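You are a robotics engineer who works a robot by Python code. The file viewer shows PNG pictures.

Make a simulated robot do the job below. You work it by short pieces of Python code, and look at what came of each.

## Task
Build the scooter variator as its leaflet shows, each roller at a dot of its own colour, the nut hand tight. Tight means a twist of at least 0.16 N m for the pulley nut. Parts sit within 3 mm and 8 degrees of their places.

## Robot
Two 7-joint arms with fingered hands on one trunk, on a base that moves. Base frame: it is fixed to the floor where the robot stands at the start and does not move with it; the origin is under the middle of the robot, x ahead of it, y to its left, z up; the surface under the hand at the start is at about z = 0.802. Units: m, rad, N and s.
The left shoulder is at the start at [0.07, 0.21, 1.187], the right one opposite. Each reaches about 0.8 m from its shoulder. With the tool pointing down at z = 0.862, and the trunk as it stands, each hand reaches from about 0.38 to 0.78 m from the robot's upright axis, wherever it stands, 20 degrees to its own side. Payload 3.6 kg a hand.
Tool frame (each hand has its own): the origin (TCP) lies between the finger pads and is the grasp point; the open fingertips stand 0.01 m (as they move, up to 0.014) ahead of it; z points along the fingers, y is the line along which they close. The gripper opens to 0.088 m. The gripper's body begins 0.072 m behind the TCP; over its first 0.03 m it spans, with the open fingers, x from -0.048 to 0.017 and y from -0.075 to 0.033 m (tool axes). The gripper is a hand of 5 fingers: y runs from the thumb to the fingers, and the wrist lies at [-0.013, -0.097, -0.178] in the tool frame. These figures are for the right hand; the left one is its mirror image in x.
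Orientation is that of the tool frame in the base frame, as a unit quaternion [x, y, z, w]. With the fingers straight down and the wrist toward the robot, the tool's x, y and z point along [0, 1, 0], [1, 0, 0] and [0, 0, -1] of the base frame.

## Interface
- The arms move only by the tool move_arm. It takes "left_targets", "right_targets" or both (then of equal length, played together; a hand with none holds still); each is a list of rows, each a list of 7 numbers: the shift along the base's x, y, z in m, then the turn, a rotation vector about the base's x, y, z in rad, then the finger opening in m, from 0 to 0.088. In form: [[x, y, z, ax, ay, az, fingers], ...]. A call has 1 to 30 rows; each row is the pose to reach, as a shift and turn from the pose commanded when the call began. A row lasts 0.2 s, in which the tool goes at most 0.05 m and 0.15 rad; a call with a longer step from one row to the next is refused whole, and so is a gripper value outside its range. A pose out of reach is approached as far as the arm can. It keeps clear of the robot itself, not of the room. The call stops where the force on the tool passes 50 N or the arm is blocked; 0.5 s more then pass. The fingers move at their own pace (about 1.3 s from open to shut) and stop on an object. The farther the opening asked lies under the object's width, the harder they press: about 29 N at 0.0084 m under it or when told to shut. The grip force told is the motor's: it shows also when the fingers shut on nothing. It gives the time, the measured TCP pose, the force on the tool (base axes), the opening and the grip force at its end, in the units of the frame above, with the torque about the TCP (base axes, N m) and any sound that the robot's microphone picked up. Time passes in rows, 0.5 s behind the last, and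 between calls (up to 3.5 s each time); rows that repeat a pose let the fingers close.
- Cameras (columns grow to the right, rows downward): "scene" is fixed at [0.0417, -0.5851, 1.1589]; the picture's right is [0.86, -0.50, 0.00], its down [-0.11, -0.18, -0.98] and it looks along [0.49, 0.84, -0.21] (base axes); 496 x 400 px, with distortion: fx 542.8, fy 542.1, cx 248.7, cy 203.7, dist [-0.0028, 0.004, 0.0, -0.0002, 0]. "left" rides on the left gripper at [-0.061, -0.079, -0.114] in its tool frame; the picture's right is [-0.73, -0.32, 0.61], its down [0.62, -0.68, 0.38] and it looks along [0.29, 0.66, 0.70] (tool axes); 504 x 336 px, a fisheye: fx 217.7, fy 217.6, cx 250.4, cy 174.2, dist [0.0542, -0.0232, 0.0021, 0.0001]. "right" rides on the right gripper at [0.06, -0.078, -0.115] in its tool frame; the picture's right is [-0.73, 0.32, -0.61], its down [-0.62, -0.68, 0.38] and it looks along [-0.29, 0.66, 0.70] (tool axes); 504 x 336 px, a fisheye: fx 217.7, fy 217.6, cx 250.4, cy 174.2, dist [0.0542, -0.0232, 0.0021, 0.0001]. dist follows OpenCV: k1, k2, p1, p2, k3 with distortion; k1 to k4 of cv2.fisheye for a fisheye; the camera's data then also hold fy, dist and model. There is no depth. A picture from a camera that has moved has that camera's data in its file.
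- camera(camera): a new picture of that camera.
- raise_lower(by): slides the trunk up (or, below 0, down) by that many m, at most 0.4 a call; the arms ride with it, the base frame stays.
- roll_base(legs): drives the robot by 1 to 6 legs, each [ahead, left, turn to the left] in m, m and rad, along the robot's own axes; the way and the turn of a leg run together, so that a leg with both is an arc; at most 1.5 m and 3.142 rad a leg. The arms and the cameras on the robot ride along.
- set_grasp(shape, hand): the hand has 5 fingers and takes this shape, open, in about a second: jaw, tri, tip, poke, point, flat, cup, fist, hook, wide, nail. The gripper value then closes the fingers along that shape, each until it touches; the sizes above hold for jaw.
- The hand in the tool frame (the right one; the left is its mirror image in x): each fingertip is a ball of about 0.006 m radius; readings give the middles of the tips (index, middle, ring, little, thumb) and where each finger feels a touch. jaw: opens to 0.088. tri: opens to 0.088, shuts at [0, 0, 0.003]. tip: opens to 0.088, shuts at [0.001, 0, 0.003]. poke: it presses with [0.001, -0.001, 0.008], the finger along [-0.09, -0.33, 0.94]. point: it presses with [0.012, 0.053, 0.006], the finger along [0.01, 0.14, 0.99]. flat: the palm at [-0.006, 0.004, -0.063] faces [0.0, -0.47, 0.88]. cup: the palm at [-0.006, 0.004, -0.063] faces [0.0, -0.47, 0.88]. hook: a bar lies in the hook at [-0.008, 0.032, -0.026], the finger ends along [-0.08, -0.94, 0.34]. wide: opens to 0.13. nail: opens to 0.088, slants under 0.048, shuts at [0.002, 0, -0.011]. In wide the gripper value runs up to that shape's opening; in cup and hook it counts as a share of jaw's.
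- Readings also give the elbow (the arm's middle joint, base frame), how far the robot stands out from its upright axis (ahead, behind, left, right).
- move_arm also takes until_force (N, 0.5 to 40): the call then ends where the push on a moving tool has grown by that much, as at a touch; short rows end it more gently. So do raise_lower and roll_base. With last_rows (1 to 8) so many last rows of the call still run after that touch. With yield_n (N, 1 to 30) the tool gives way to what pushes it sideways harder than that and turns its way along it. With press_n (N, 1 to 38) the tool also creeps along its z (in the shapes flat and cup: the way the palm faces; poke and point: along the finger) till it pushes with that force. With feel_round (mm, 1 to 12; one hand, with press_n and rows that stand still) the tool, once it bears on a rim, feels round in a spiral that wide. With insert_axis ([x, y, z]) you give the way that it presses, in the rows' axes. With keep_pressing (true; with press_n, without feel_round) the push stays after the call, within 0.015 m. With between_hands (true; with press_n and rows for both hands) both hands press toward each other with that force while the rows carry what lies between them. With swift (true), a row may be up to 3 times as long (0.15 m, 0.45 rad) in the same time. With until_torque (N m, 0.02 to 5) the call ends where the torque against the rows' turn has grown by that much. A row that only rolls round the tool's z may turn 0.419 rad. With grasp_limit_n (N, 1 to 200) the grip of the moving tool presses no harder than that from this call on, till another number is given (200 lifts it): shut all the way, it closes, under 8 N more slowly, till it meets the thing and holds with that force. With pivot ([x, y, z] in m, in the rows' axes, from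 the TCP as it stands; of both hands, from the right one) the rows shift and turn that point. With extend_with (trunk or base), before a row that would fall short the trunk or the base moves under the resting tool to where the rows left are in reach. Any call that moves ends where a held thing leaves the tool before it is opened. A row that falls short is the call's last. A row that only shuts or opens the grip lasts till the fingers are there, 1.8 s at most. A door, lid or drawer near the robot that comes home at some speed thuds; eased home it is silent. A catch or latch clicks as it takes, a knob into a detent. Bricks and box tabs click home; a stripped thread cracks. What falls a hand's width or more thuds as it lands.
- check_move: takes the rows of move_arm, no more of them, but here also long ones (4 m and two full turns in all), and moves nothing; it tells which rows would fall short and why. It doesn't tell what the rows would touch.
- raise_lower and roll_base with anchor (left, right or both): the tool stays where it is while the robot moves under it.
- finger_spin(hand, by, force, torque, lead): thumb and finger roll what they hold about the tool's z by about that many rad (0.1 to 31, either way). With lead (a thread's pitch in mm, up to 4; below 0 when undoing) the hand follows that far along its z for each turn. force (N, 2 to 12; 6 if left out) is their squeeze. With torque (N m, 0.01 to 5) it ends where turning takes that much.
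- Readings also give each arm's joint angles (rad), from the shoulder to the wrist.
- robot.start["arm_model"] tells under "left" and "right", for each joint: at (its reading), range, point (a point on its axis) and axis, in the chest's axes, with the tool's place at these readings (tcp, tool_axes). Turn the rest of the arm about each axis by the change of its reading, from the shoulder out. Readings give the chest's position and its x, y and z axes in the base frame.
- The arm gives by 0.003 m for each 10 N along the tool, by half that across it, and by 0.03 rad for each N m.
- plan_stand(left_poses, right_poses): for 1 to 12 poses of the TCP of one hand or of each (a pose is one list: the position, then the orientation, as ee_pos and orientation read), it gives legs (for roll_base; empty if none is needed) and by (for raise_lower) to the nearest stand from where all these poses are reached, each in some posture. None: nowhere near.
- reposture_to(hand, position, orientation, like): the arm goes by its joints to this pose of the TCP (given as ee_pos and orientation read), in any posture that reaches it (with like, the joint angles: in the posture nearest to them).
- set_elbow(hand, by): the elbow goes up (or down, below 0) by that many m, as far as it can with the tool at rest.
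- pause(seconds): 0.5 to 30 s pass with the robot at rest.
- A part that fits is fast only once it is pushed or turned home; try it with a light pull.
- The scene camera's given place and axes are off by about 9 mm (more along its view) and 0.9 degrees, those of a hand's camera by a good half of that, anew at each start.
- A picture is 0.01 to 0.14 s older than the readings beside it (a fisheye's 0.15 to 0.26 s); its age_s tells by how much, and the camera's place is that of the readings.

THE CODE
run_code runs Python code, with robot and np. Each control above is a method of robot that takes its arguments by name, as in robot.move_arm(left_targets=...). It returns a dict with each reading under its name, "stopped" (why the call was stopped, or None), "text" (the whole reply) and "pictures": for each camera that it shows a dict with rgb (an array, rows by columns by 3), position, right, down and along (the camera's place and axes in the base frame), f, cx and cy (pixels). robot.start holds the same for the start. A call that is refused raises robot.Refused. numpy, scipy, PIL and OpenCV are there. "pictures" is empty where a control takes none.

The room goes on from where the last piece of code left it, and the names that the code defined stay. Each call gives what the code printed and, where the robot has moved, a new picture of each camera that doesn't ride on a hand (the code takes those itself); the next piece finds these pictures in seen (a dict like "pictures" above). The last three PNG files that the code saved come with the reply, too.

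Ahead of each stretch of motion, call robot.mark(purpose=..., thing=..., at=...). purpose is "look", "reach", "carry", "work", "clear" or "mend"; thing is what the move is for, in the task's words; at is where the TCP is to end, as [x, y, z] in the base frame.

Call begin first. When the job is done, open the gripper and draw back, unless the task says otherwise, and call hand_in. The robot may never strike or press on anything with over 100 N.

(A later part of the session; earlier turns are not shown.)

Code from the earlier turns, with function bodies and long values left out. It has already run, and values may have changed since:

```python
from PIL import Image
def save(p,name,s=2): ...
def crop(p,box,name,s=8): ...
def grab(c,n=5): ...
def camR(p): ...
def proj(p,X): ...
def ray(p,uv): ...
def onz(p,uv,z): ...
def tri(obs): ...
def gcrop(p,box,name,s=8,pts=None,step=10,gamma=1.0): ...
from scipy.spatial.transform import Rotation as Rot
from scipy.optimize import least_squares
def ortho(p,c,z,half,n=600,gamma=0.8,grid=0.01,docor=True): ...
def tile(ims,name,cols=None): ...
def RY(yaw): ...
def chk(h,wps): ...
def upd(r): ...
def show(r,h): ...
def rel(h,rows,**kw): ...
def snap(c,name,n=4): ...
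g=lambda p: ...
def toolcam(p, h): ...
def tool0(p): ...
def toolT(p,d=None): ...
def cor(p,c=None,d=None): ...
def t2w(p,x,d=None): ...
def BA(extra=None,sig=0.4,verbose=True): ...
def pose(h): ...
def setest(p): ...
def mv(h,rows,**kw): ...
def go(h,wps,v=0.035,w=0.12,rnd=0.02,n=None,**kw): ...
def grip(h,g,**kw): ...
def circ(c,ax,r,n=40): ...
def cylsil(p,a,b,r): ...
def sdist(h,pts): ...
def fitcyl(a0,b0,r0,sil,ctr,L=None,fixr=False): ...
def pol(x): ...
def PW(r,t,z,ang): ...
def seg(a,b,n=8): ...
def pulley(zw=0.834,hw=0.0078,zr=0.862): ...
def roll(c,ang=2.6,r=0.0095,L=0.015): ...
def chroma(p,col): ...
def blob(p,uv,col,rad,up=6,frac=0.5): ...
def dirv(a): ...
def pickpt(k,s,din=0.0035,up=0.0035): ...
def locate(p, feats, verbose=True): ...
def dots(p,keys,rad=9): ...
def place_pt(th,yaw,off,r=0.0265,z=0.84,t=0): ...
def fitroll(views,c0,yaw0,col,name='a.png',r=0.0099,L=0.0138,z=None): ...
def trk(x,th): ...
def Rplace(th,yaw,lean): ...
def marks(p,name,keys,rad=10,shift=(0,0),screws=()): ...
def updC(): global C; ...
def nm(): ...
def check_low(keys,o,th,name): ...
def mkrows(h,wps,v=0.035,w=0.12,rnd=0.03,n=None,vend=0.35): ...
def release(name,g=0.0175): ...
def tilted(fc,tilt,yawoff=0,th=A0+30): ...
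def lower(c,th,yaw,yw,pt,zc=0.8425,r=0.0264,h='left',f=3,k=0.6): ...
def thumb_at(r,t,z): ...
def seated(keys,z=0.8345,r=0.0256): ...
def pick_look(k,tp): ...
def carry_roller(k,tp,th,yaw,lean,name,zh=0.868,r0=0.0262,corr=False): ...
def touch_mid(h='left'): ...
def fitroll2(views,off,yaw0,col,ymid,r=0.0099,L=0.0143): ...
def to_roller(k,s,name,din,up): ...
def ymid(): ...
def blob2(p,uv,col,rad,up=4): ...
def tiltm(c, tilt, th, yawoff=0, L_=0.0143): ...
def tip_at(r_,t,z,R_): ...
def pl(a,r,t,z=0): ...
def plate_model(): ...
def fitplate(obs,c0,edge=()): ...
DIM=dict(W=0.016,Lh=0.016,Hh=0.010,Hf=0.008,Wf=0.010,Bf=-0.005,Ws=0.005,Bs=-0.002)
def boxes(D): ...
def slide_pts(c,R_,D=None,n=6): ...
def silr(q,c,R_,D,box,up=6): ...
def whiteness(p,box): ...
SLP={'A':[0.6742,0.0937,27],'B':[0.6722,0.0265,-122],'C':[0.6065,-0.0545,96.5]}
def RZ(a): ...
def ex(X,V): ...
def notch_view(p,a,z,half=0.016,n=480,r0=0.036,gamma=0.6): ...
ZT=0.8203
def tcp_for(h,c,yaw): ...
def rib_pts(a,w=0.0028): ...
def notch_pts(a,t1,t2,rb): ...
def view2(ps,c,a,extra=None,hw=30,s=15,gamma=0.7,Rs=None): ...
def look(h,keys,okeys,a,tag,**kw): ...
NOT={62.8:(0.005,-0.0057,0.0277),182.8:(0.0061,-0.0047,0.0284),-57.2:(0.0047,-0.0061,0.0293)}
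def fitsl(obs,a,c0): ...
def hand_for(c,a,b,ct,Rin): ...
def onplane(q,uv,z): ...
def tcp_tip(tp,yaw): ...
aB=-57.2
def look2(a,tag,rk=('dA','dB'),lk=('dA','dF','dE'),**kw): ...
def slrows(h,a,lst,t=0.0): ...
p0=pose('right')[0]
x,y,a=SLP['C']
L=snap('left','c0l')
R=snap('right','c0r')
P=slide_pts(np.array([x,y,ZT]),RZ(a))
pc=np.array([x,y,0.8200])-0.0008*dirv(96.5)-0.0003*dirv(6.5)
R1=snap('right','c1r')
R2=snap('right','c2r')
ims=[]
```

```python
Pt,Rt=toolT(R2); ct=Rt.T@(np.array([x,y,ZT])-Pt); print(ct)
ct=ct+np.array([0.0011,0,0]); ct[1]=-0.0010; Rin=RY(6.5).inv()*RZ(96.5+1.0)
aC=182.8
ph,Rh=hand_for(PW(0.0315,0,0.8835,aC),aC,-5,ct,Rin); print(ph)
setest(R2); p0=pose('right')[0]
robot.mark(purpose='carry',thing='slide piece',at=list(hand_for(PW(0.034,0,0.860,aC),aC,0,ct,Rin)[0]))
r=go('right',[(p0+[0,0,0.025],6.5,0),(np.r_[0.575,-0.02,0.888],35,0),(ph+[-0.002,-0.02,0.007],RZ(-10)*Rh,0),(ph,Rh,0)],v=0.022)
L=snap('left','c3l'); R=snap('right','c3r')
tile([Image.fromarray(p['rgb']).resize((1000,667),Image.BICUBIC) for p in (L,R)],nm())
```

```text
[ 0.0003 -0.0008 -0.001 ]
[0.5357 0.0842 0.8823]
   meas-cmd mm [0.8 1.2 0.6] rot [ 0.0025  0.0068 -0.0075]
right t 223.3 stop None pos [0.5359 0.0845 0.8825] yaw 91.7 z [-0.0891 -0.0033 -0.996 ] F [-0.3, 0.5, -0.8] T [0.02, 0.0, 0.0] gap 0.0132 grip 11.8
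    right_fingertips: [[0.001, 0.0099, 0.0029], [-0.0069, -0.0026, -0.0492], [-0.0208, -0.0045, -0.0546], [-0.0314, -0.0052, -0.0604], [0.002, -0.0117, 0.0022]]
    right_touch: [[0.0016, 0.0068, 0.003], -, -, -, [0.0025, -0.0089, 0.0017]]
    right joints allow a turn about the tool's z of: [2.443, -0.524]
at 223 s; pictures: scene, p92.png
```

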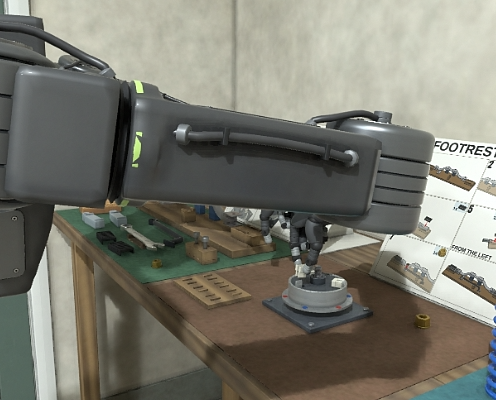

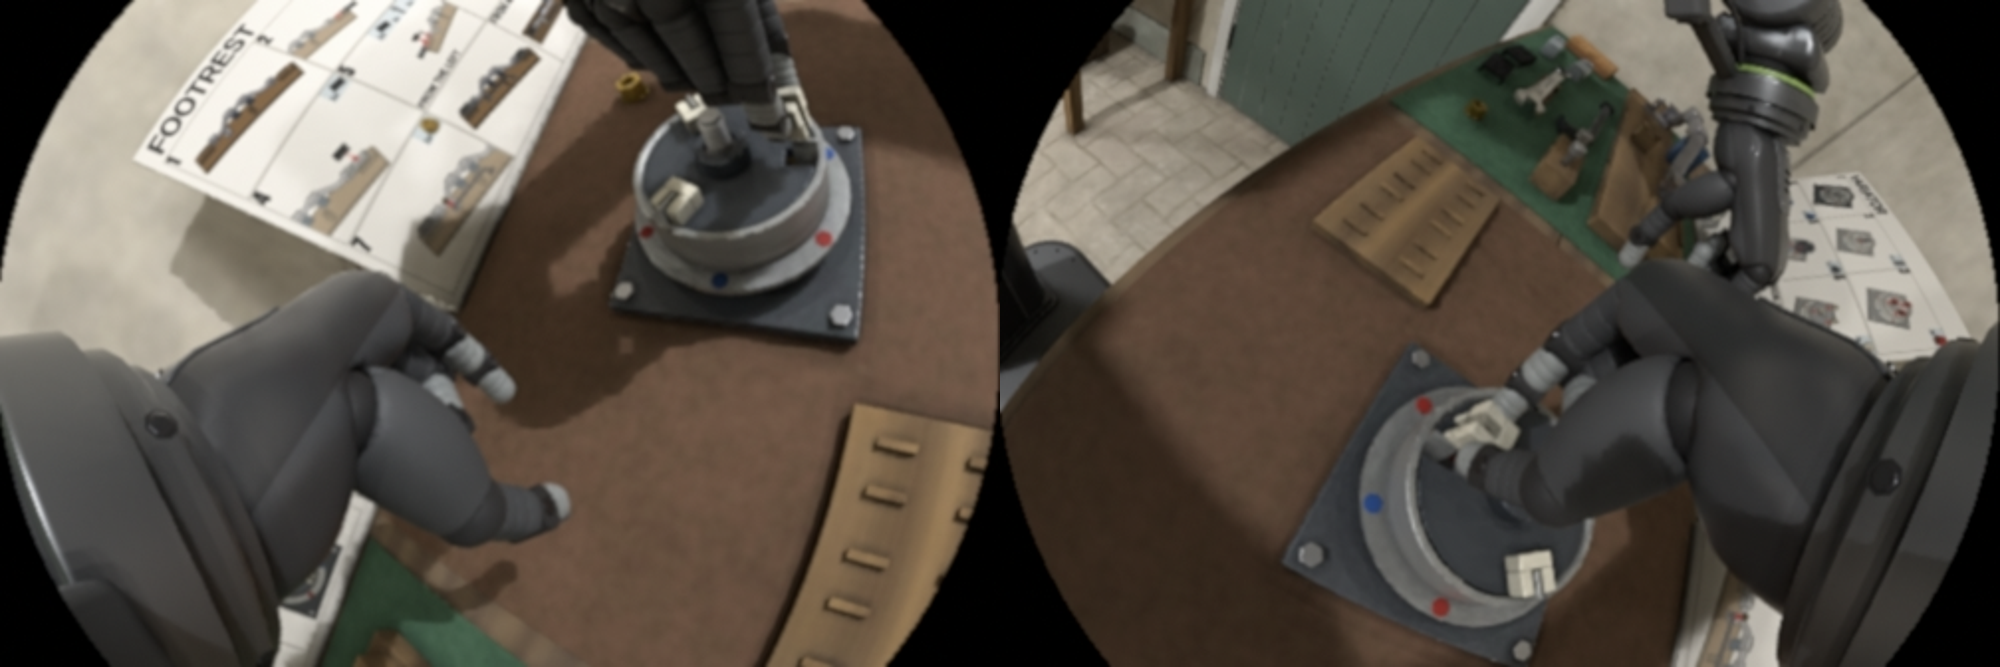

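```python
NOT[182.8]=(0.0054,-0.0054,0.0282)
R,L=look2(aC,'c3',rk=('dA','dB','dC'),gamma=0.7)
```

```text
locate d [ 0.0003 -0.0002 -0.0006 -0.0001 -0.0001  0.0001] res [-0.   0.2  0.1  0.  -0.  -0.2] tcp [0.5363 0.0847 0.8825]
locate d [ 0.001  -0.0001  0.     -0.0001 -0.0002  0.0008] res [-0.2 -0.1  0.1 -0.   0.   0. ] tcp [0.5945 0.2357 0.8789]
slide [ 30.8  -0.5 883.7] [-0.2 -5.4 -0.4]
at 223 s; pictures: p93.png
```

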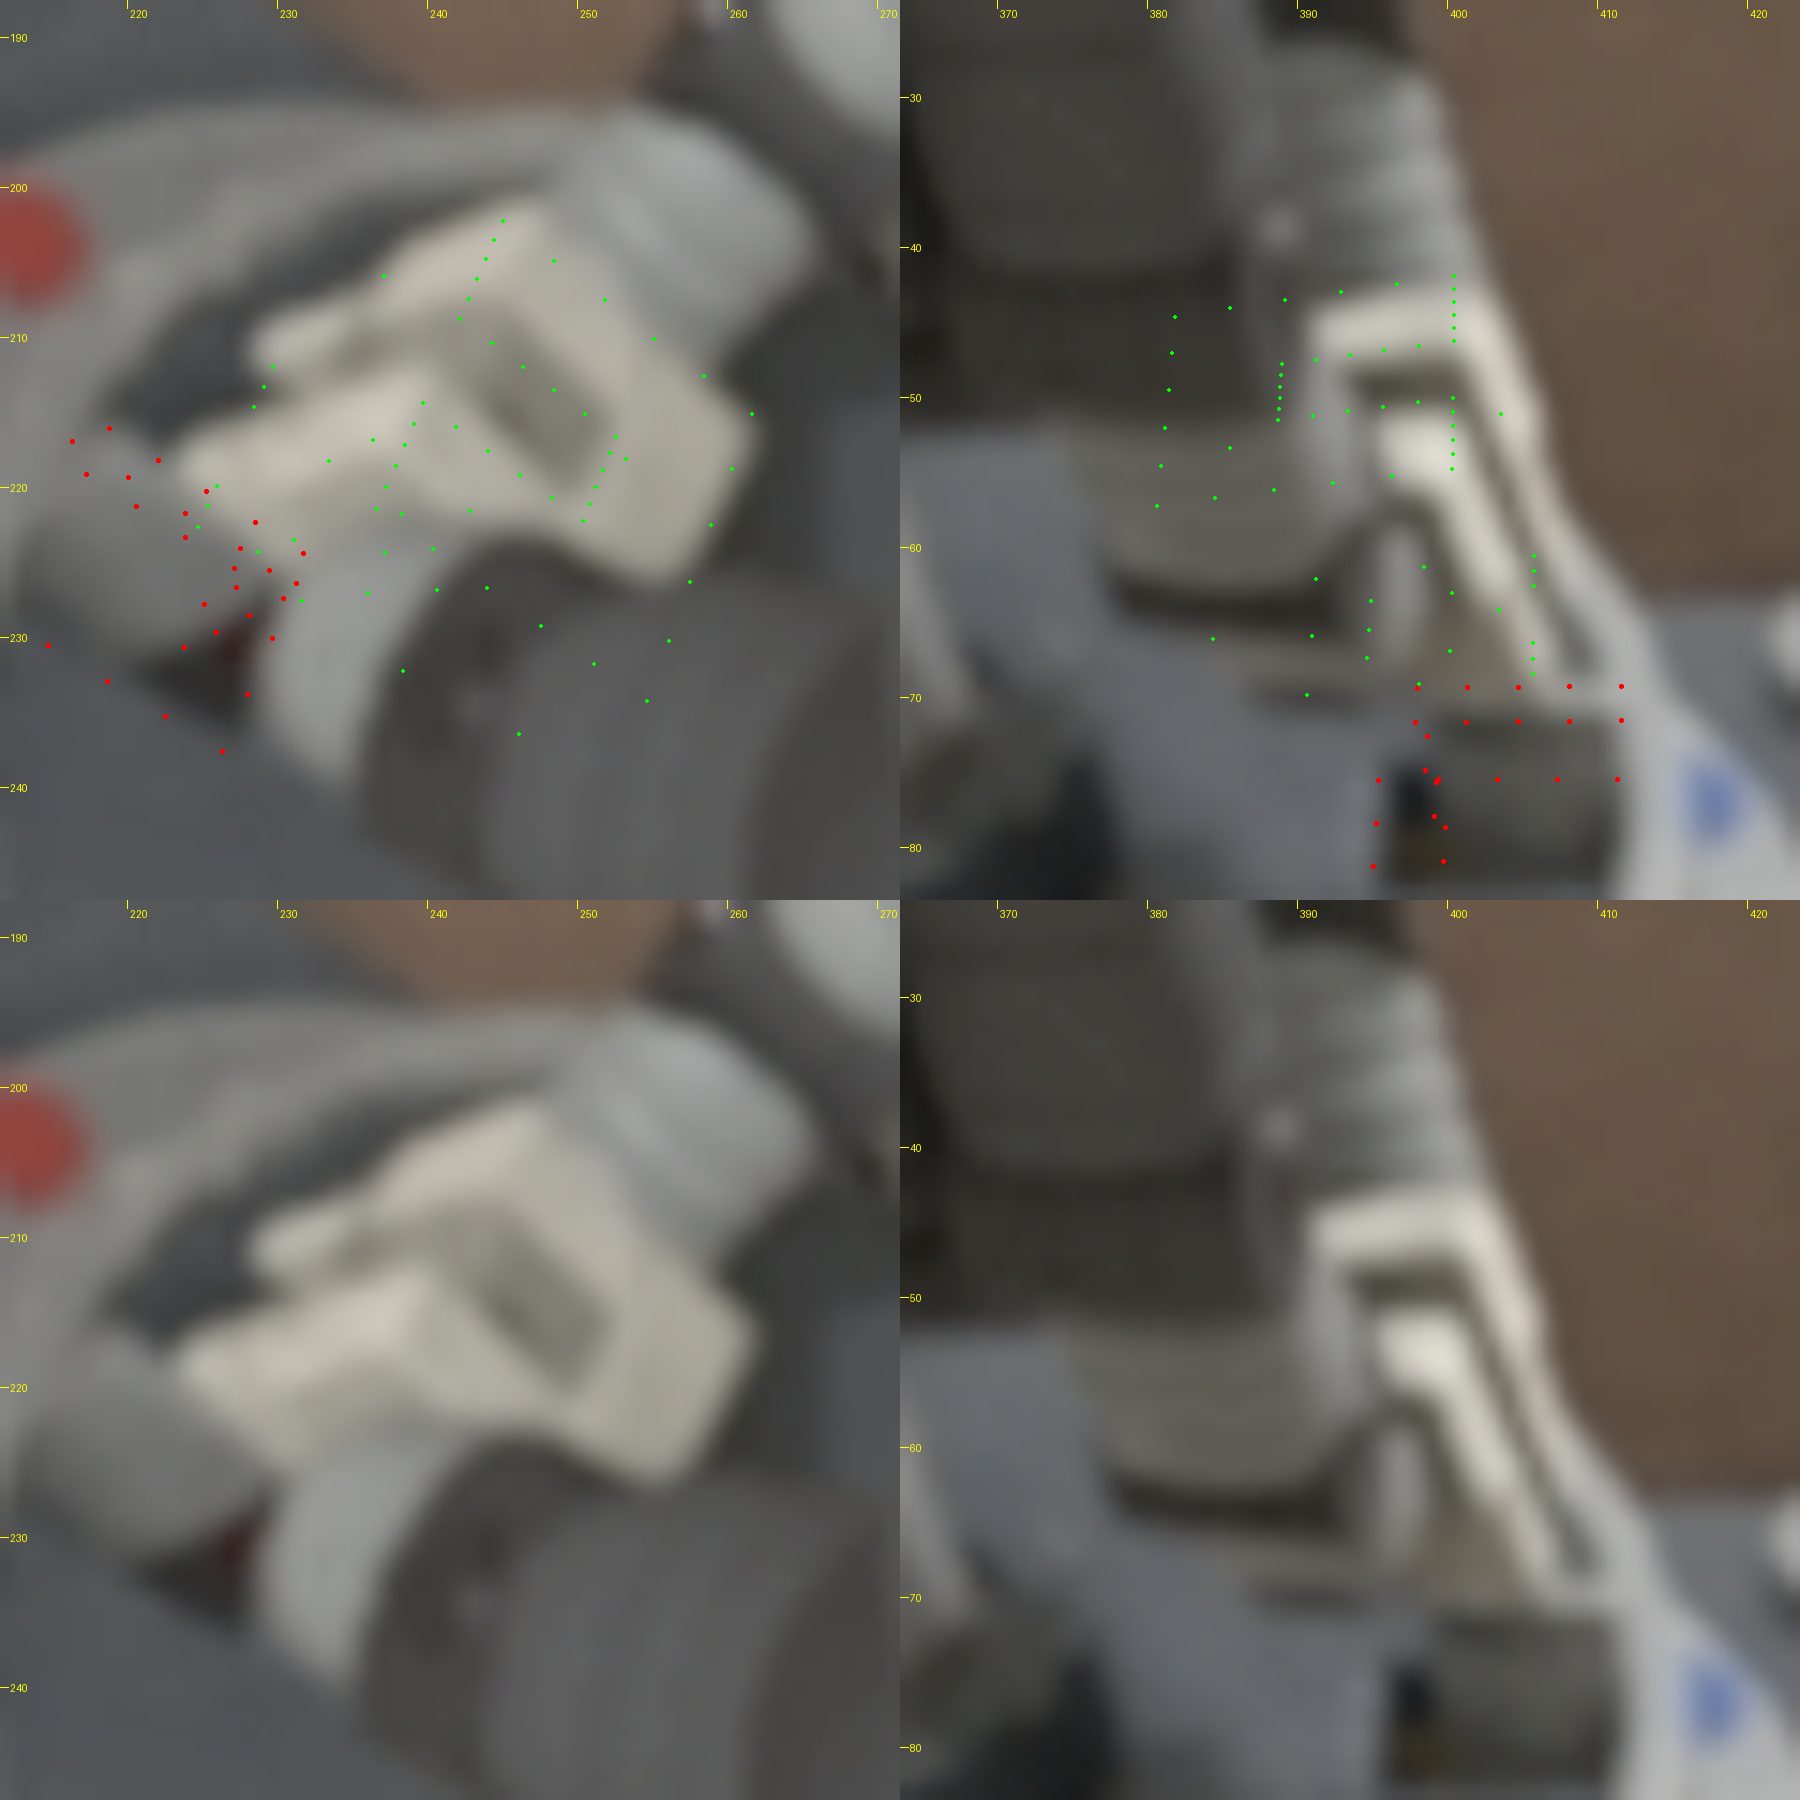

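```python
h=0.008;w=0.008;s=DIM['Ws']/2;wf=DIM['Wf']/2;zb=-DIM['Hh'];zf=zb-DIM['Hf'];Bs=DIM['Bs']
def fitsl2(obs,a,c0):
    def res(x):
        R_=RZ(a)*Rot.from_rotvec(x[3:]); o=[]
        for p,kp,uv in obs: o+=list((proj(cor(p),c0+x[:3]+R_.apply(kp))-np.array(uv)).ravel()/0.5)
        return np.r_[o,x[:3]/0.003,x[3:]/0.2]
    s_=least_squares(res,np.zeros(6),x_scale=1e-3); c=c0+s_.x[:3]; R_=RZ(a)*Rot.from_rotvec(s_.x[3:])
    print('top',trk(c,a),'rot(r,t,z) deg',np.degrees(s_.x[3:]).round(1),'foot back',trk(c+R_.apply([DIM['Bf'],0,zf]),a),'foot front',trk(c+R_.apply([h,0,zf]),a),'res',np.round(s_.fun[:-6]*0.5,1)); return c,R_
KR=[[h,-w,0],[h,-s,0],[h,s,0],[Bs,-s,0],[Bs,s,0],[-h,-w,0],[h,-w,zb],[h,-wf,zf],[h,wf,zf],[h,-s,zf],[h,s,zf]]
UR=[(247.3,201.3),(244.5,207.5),(240.3,212.5),(252.5,215.0),(249.7,220.8),(262.3,215.5),(237.5,204.5),(228.7,209.5),(222.7,219.5),(227.8,212.5),(224,216.7)]
KL=[[h,w,0],[h,s,0],[h,-s,0],[h,-w,0],[h,-wf,zf],[h,-w,zb]]
UL=[(401.7,42.3),(401,47.5),(400.7,50.8),(400,56.3),(406,69.8),(402.5,64.5)]
c3,R3=fitsl2([(R,KR,UR),(L,KL,UL)],aC,PW(0.031,0,0.8837,aC))
view2([R,L],c3,aC,np.r_[rib_pts(aC),notch_pts(aC,*NOT[aC])],Rs=R3)
```

```text
top [ 31.1  -1.3 883.5] rot(r,t,z) deg [ 1.5 -9.8 -6.2] foot back [ 29.1  -0.4 865.7] foot front [ 41.9  -1.8 867.9] res [-0.8 -0.4 -1.2 -0.7  0.1 -0.6 -0.1  1.   0.1  0.4 -1.2  0.4  0.2 -0.2  0.8  0.3  0.9  0.   0.2 -0.3  1.1  0.3 -0.3  0.1 -0.2 -0.4 -0.5  0.3 -0.5
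 -0.2  0.8 -0.6  1.   0.7]
at 223 s; pictures: p94.png
```

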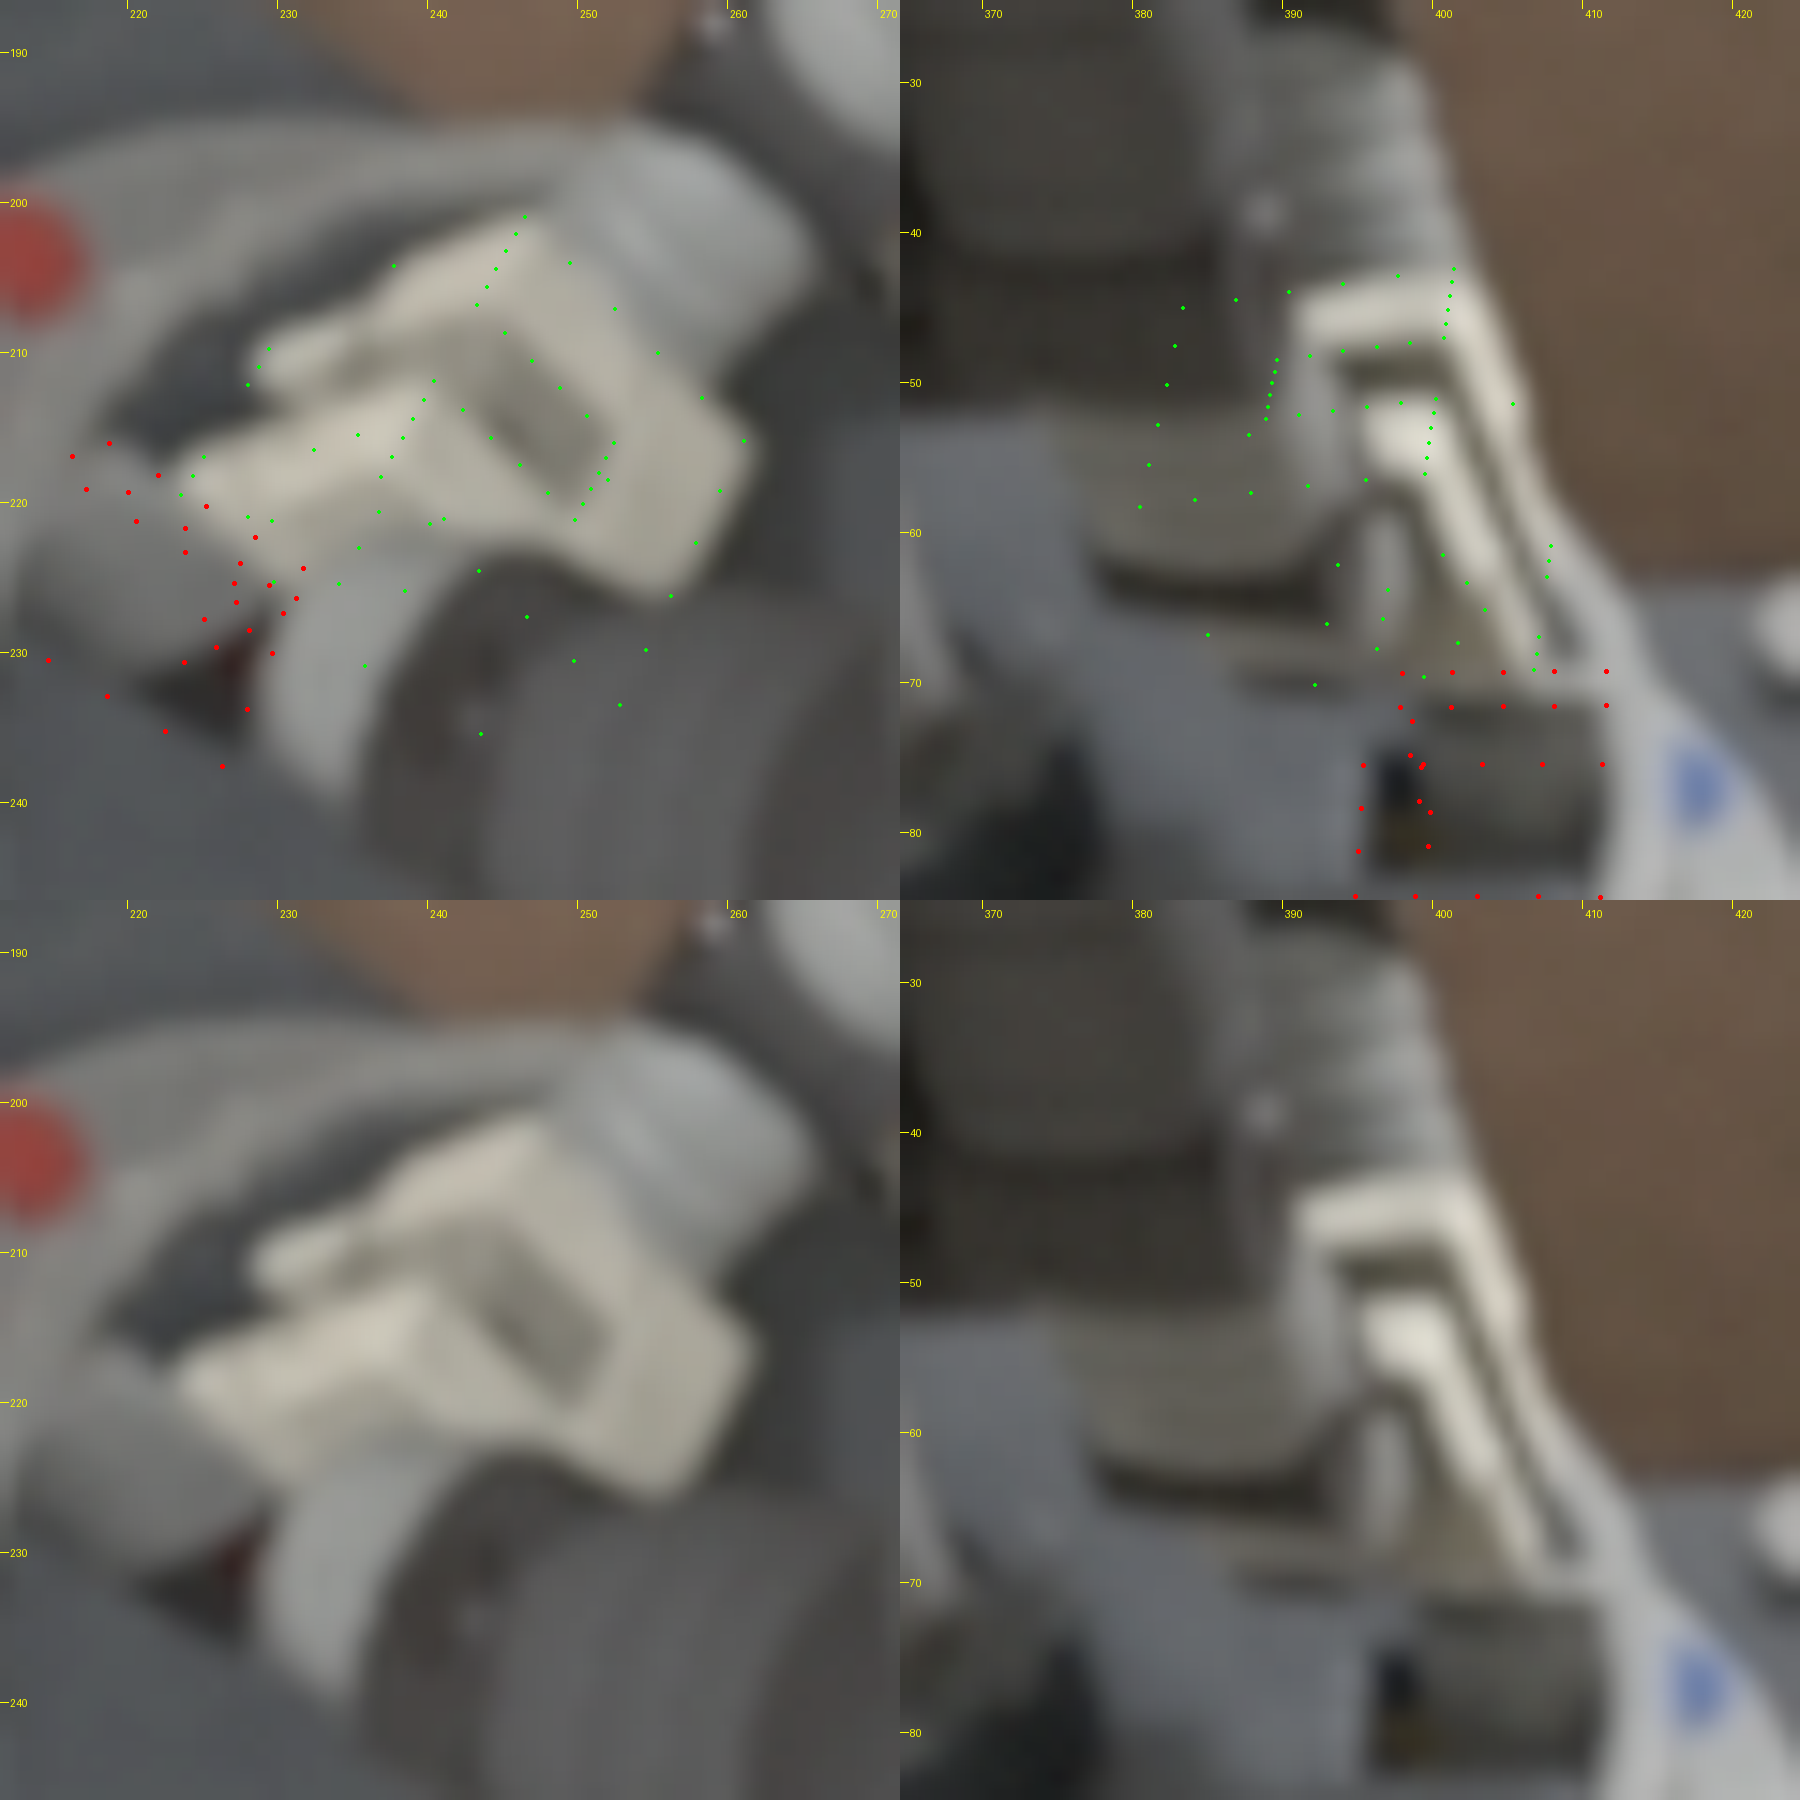

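```python
Pt,Rt=toolT(R); ct=Rt.T@(c3-Pt); Rin=Rot.from_matrix(Rt).inv()*(RZ(0.6)*R3); print(ct)
setest(R)
r=mv('right',slrows('right',aC,[(31.4,882.5,-6),(31.5,880,-5.5),(31.5,877.5,-5.5),(31.6,875,-5.5),(32.2,872,-5.5),(32.8,870,-5.5),(32.8,869.5,-5.5)],0.0),until_force=3)
R,L=look2(aC,'c4',rk=('dA','dB','dC'),gamma=0.7)
```

```text
[ 0.0016 -0.0002 -0.0008]
right t 225.1 stop None pos [0.5341 0.0842 0.8704] yaw 97.1 z [-0.0221  0.0327 -0.9992] F [0.4, 2.8, 0.4] T [0.04, 0.03, 0.02] gap 0.0133 grip 12.4
    right_fingertips: [[0.0008, 0.0107, 0.0032], [-0.0069, -0.0026, -0.0492], [-0.0208, -0.0045, -0.0546], [-0.0314, -0.0052, -0.0604], [0.0018, -0.0117, 0.0009]]
    right_touch: [[0.0009, 0.0083, 0.003], -, -, -, [0.001, -0.0078, 0.0023]]
    right joints allow a turn about the tool's z of: [2.618, -0.524]
locate d [ 0.001  -0.0004 -0.0005 -0.0002 -0.0003  0.0003] res [-0.1  0.2  0.   0.1  0.1 -0.2] tcp [0.5349 0.0831 0.8703]
locate d [ 0.0009 -0.      0.     -0.0001 -0.0002  0.0007] res [-0.2 -0.   0.1  0.  -0.  -0. ] tcp [0.5944 0.236  0.8788]
slide [ 32.6   0.4 871.1] [-0.1 -5.5  0.2]
at 225 s; pictures: scene, p95.png
```

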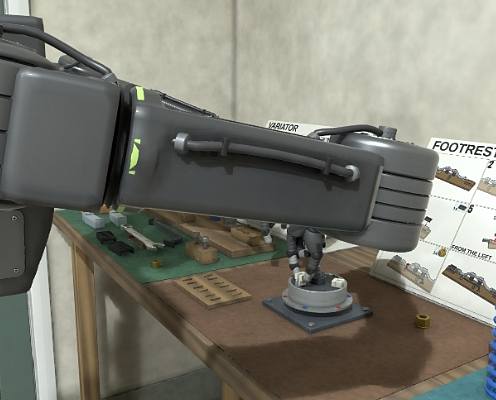

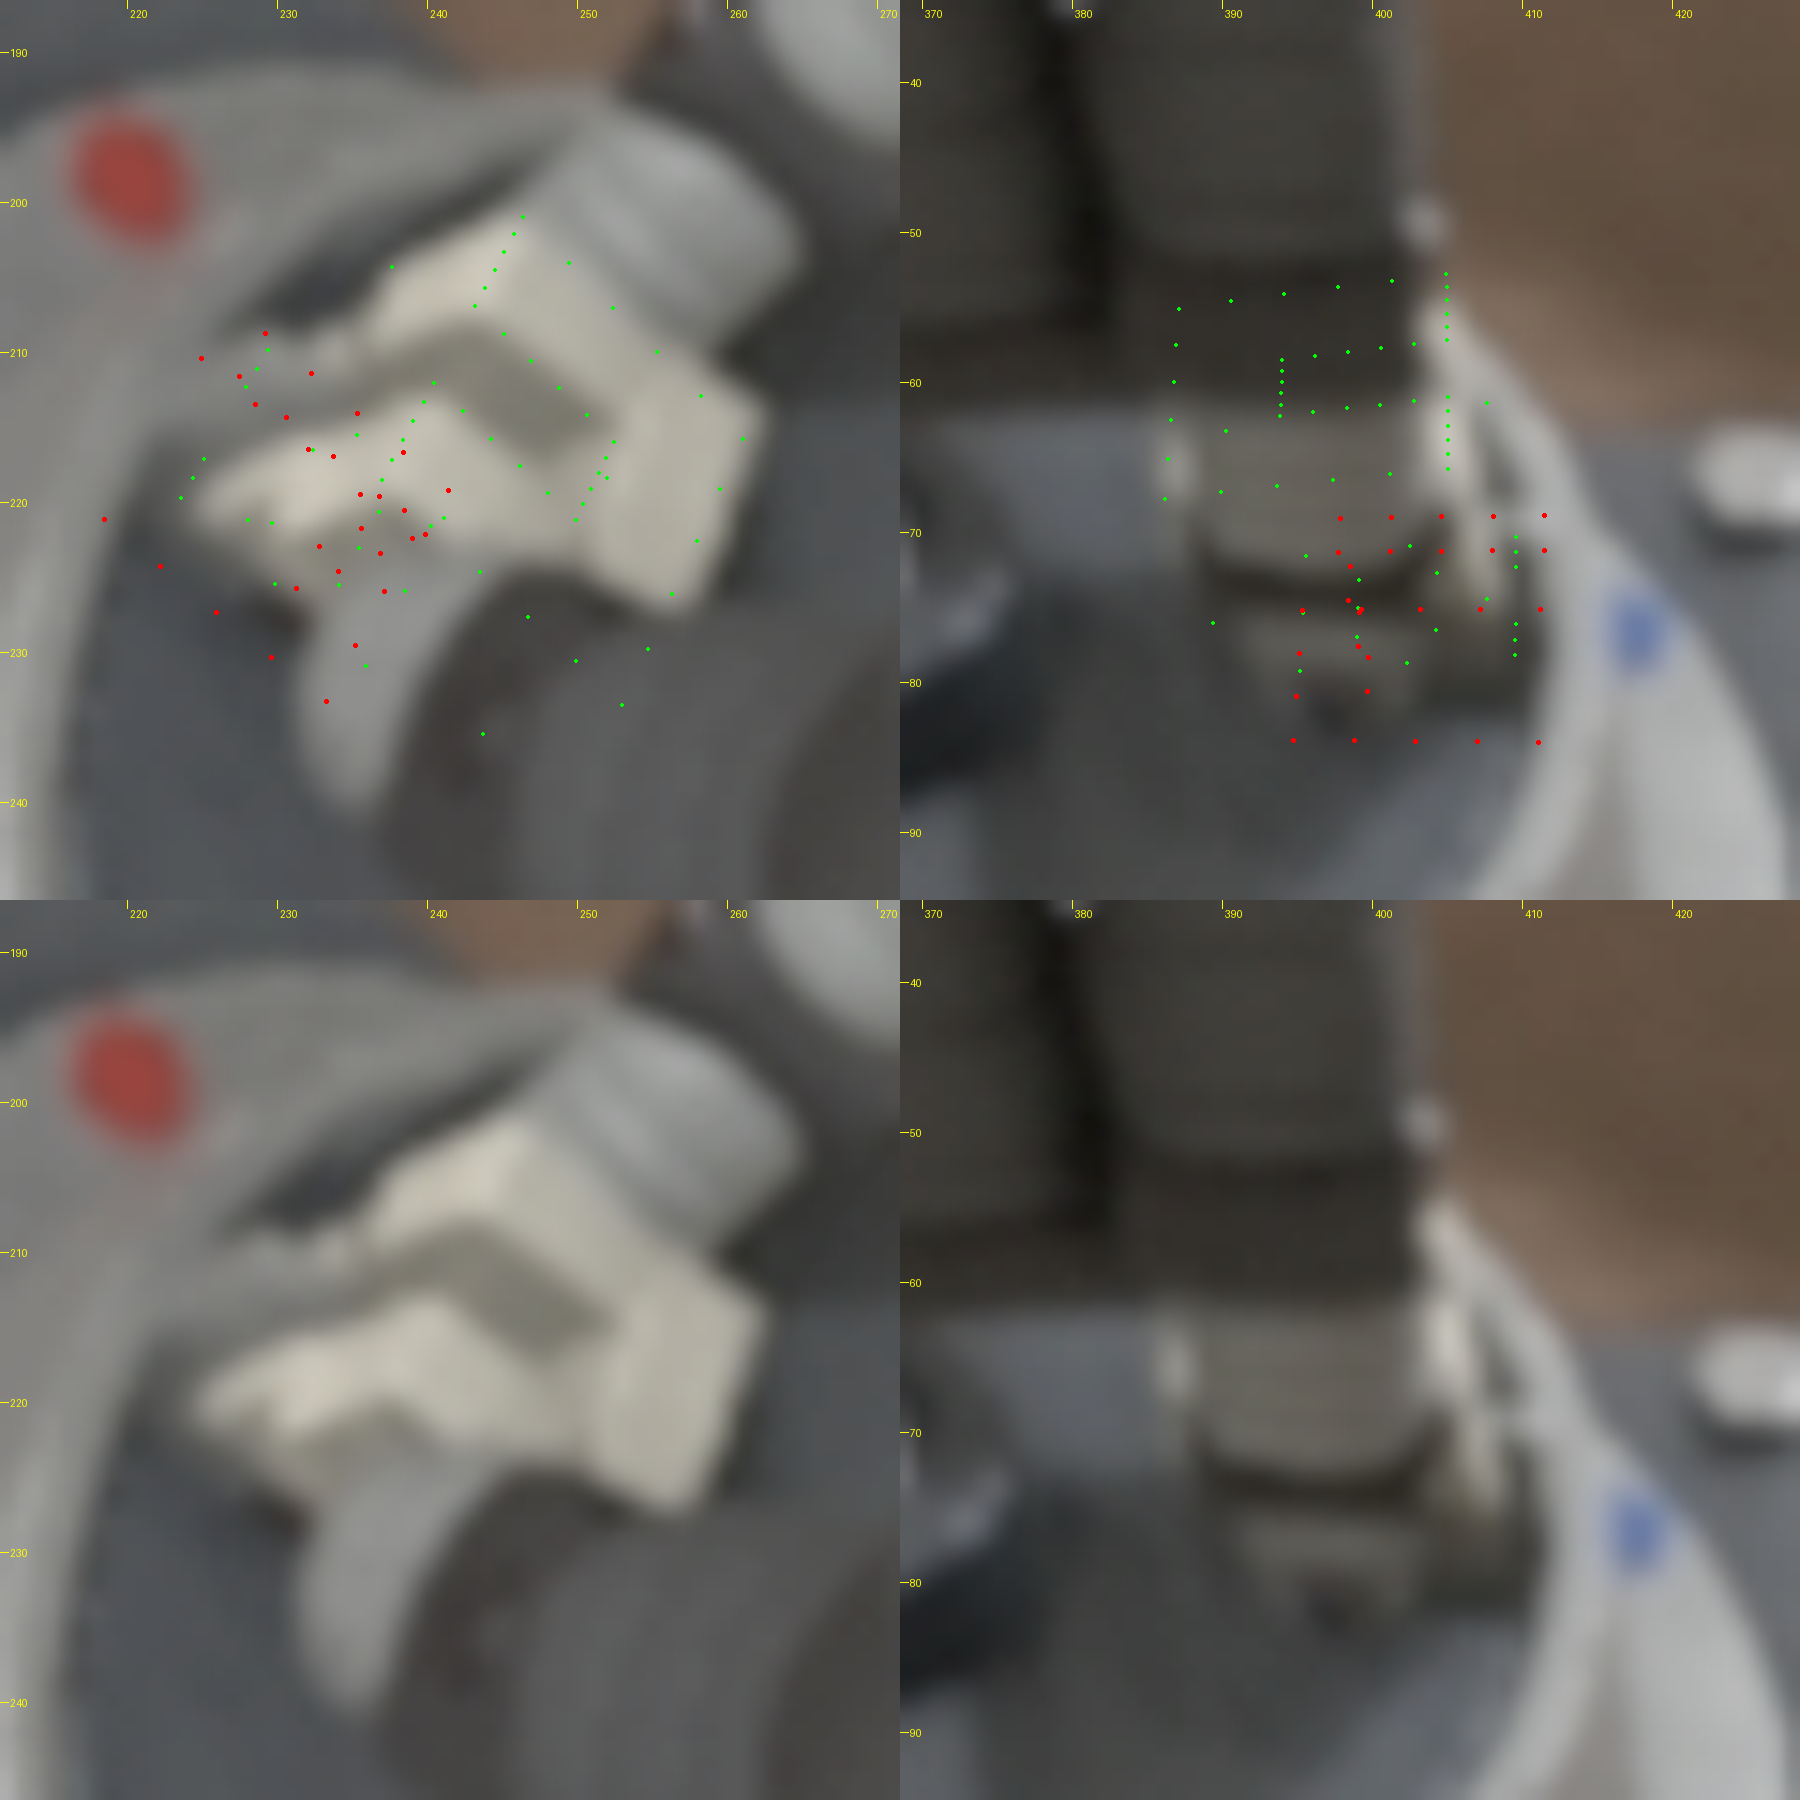

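```python
KR=[[h,-w,0],[h,-s,0],[h,s,0],[Bs,-s,0],[-h,-w,0],[h,-w,zb],[h,wf,zf]]
UR=[(246.5,201),(243,207.8),(240.3,213.2),(253,214.3),(263,213.8),(237,204.8),(224,221.3)]
KL=[[h,-wf,zf],[-h,-w,0],[h,-s,0]]
UL=[(408.3,77),(385.5,67.5),(404.3,61.2)]
c4,R4=fitsl2([(R,KR,UR),(L,KL,UL)],aC,PW(0.0325,0,0.871,aC))
view2([R,L],c4,aC,np.r_[rib_pts(aC),notch_pts(aC,*NOT[aC])],Rs=R4)
```

```text
top [ 32.3   0.2 871.6] rot(r,t,z) deg [ 0.1 -2.4  4.9] foot back [ 28.   -0.2 854.2] foot front [ 41.    0.9 854.8] res [-0.6 -0.   0.2 -0.5  0.6 -0.3  0.3  1.1 -1.   0.3  0.6  0.   1.   0.2  0.3  0.7  0.8  0.1  0.6 -0.6]
at 225 s; pictures: p96.png
```

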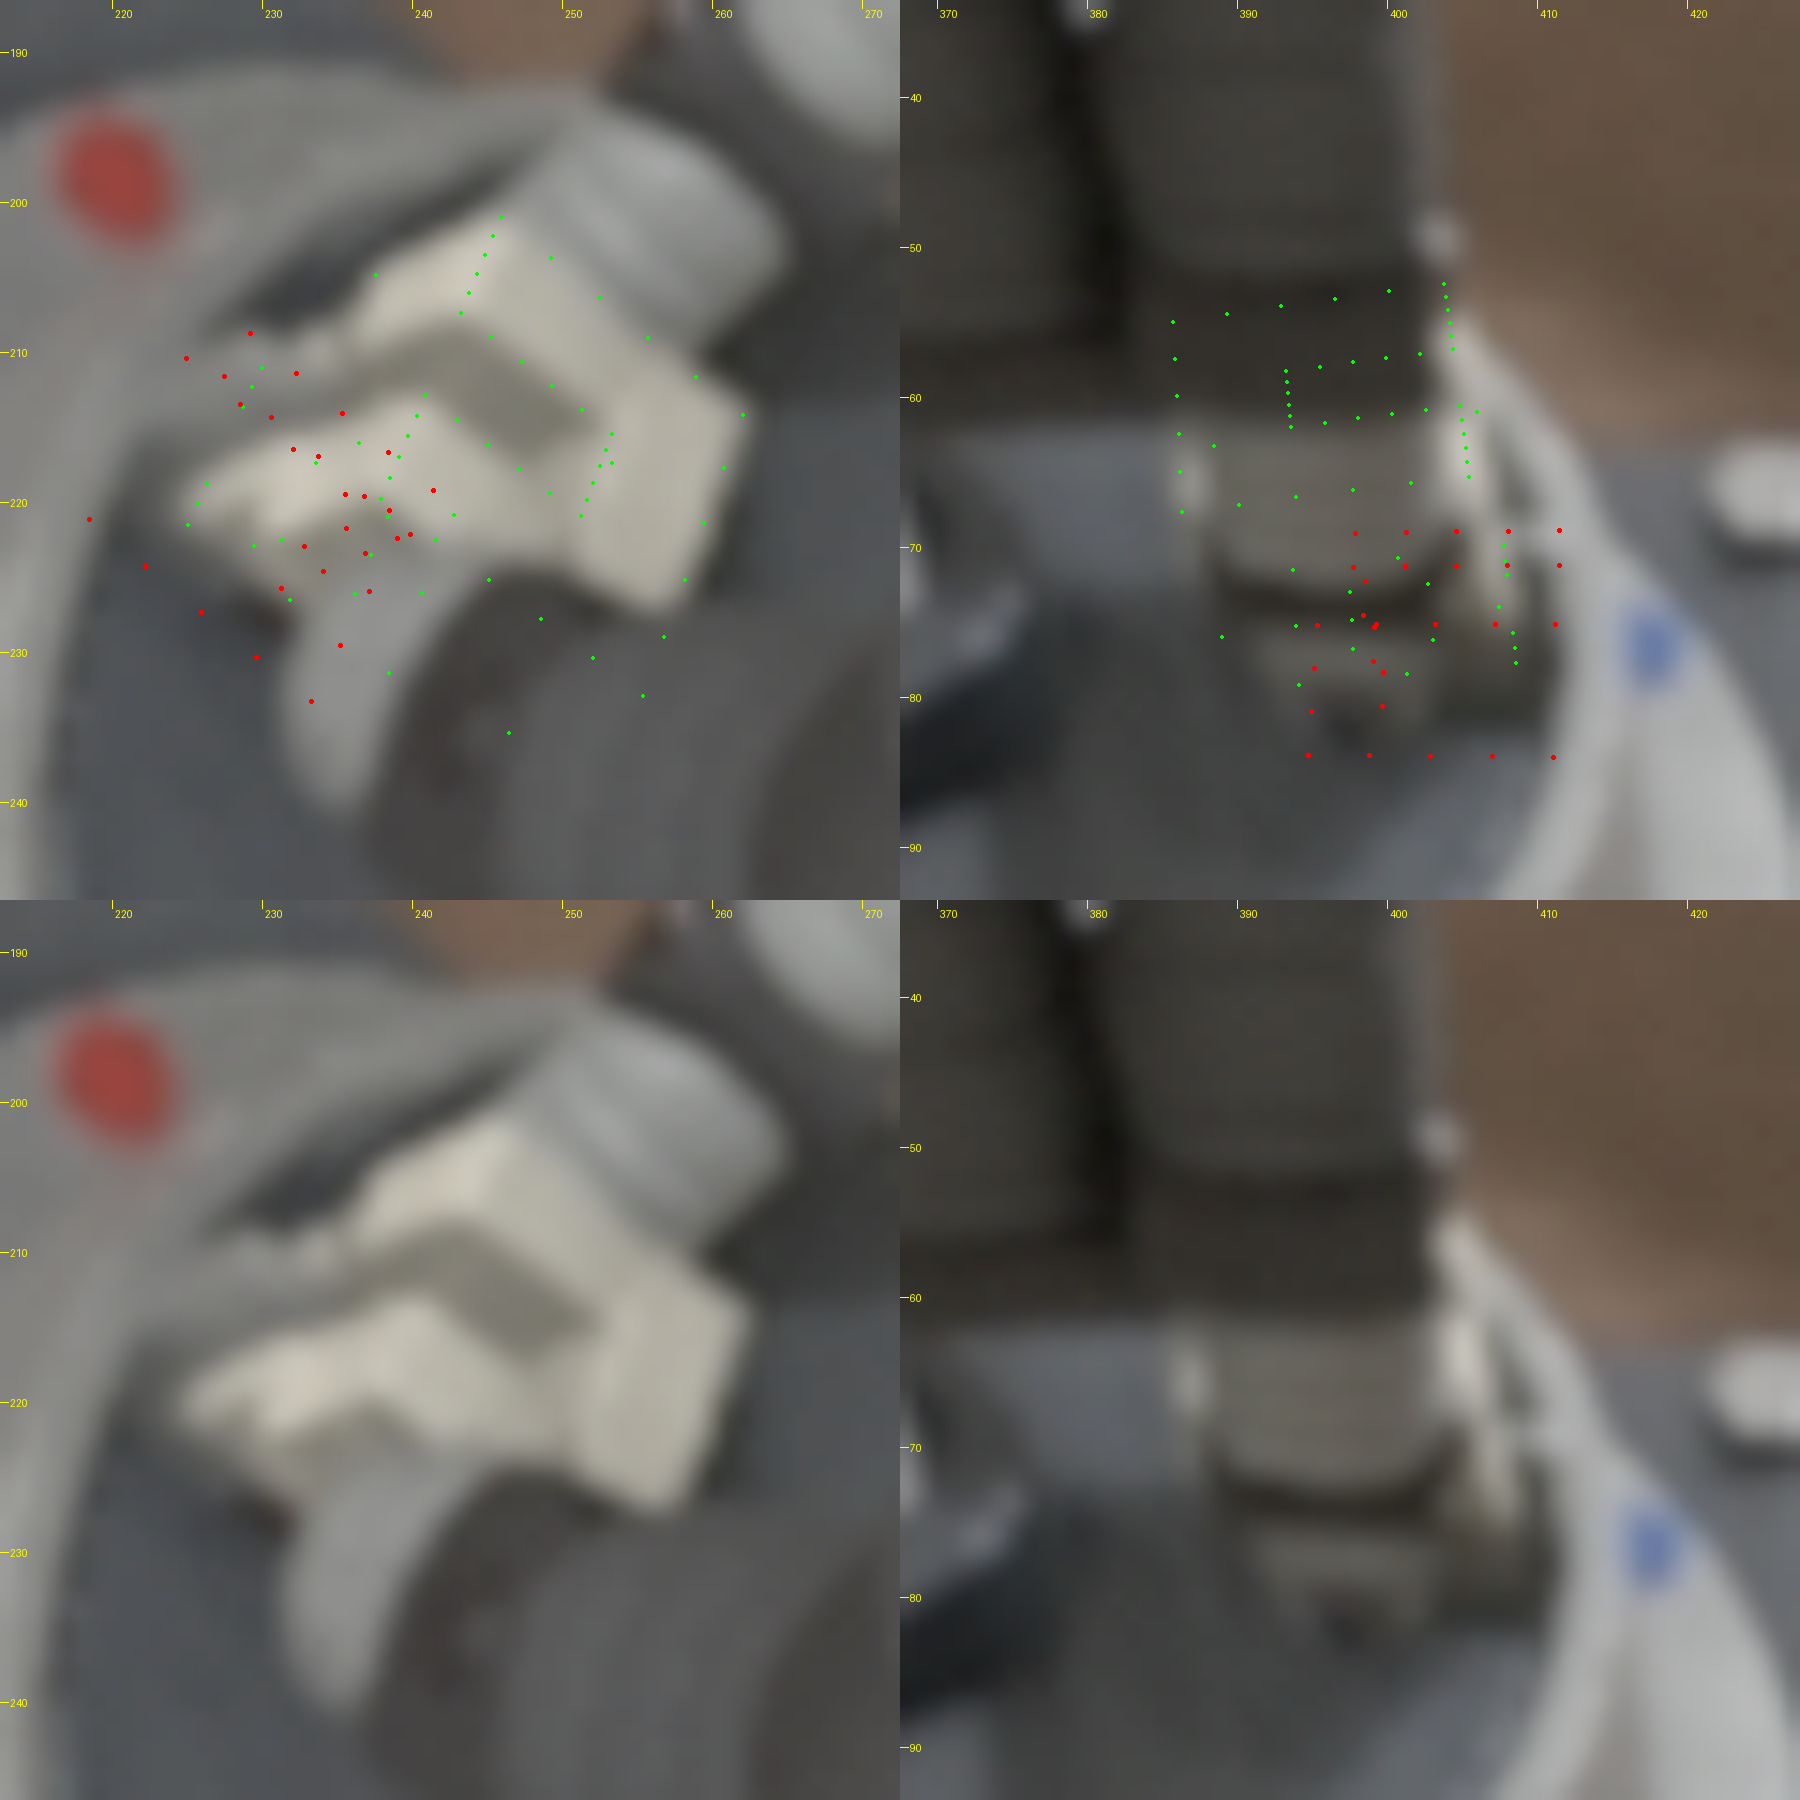

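```python
Pt,Rt=toolT(R); ct=Rt.T@(c4-Pt); Rin=Rot.from_matrix(Rt).inv()*(RZ(-0.9)*R4); print(ct)
setest(R)
robot.mark(purpose='work',thing='slide piece',at=list(hand_for(PW(0.034,0,0.860,aC),aC,0,ct,Rin)[0]))
r=mv('right',slrows('right',aC,[(32.9,871,-4.5),(33.2,869.3,-5),(33.2,867.3,-5),(33.2,865.3,-5),(33.4,863.5,-4),(33.8,861.8,-2),(34.0,860.4,-0.5),(34.0,860.1,0)],-0.0003),until_force=4.5)
R,L=look2(aC,'c5',rk=('dA','dB','dC'),gamma=0.7)
```

```text
[ 0.0013  0.0001 -0.0013]
right t 227.1 stop None pos [0.5325 0.0831 0.8576] yaw 93.1 z [ 0.0191  0.0345 -0.9992] F [0.3, 0.2, 3.1] T [-0.02, -0.01, -0.03] gap 0.013 grip 12.0
    right_fingertips: [[0.0014, 0.0106, 0.0025], [-0.0069, -0.0026, -0.0492], [-0.0208, -0.0045, -0.0546], [-0.0314, -0.0052, -0.0604], [0.0002, -0.0139, 0.0024]]
    right_touch: [[0.0009, 0.0068, 0.0032], -, -, -, [0.0007, -0.0104, 0.003]]
    right joints allow a turn about the tool's z of: [2.618, -0.698]
locate d [ 0.0015 -0.0001 -0.0001 -0.0002 -0.0003  0.0002] res [-0.   0.2  0.1  0.   0.  -0.1] tcp [0.5336 0.0835 0.8578]
locate d [ 0.0009 -0.0002  0.     -0.0001 -0.0002  0.0007] res [-0.2 -0.   0.  -0.1  0.1  0. ] tcp [0.5943 0.2357 0.879 ]
slide [ 33.7  -0.4 859.1] [-0.  -0.1 -0. ]
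at 227 s; pictures: scene, p97.png
```

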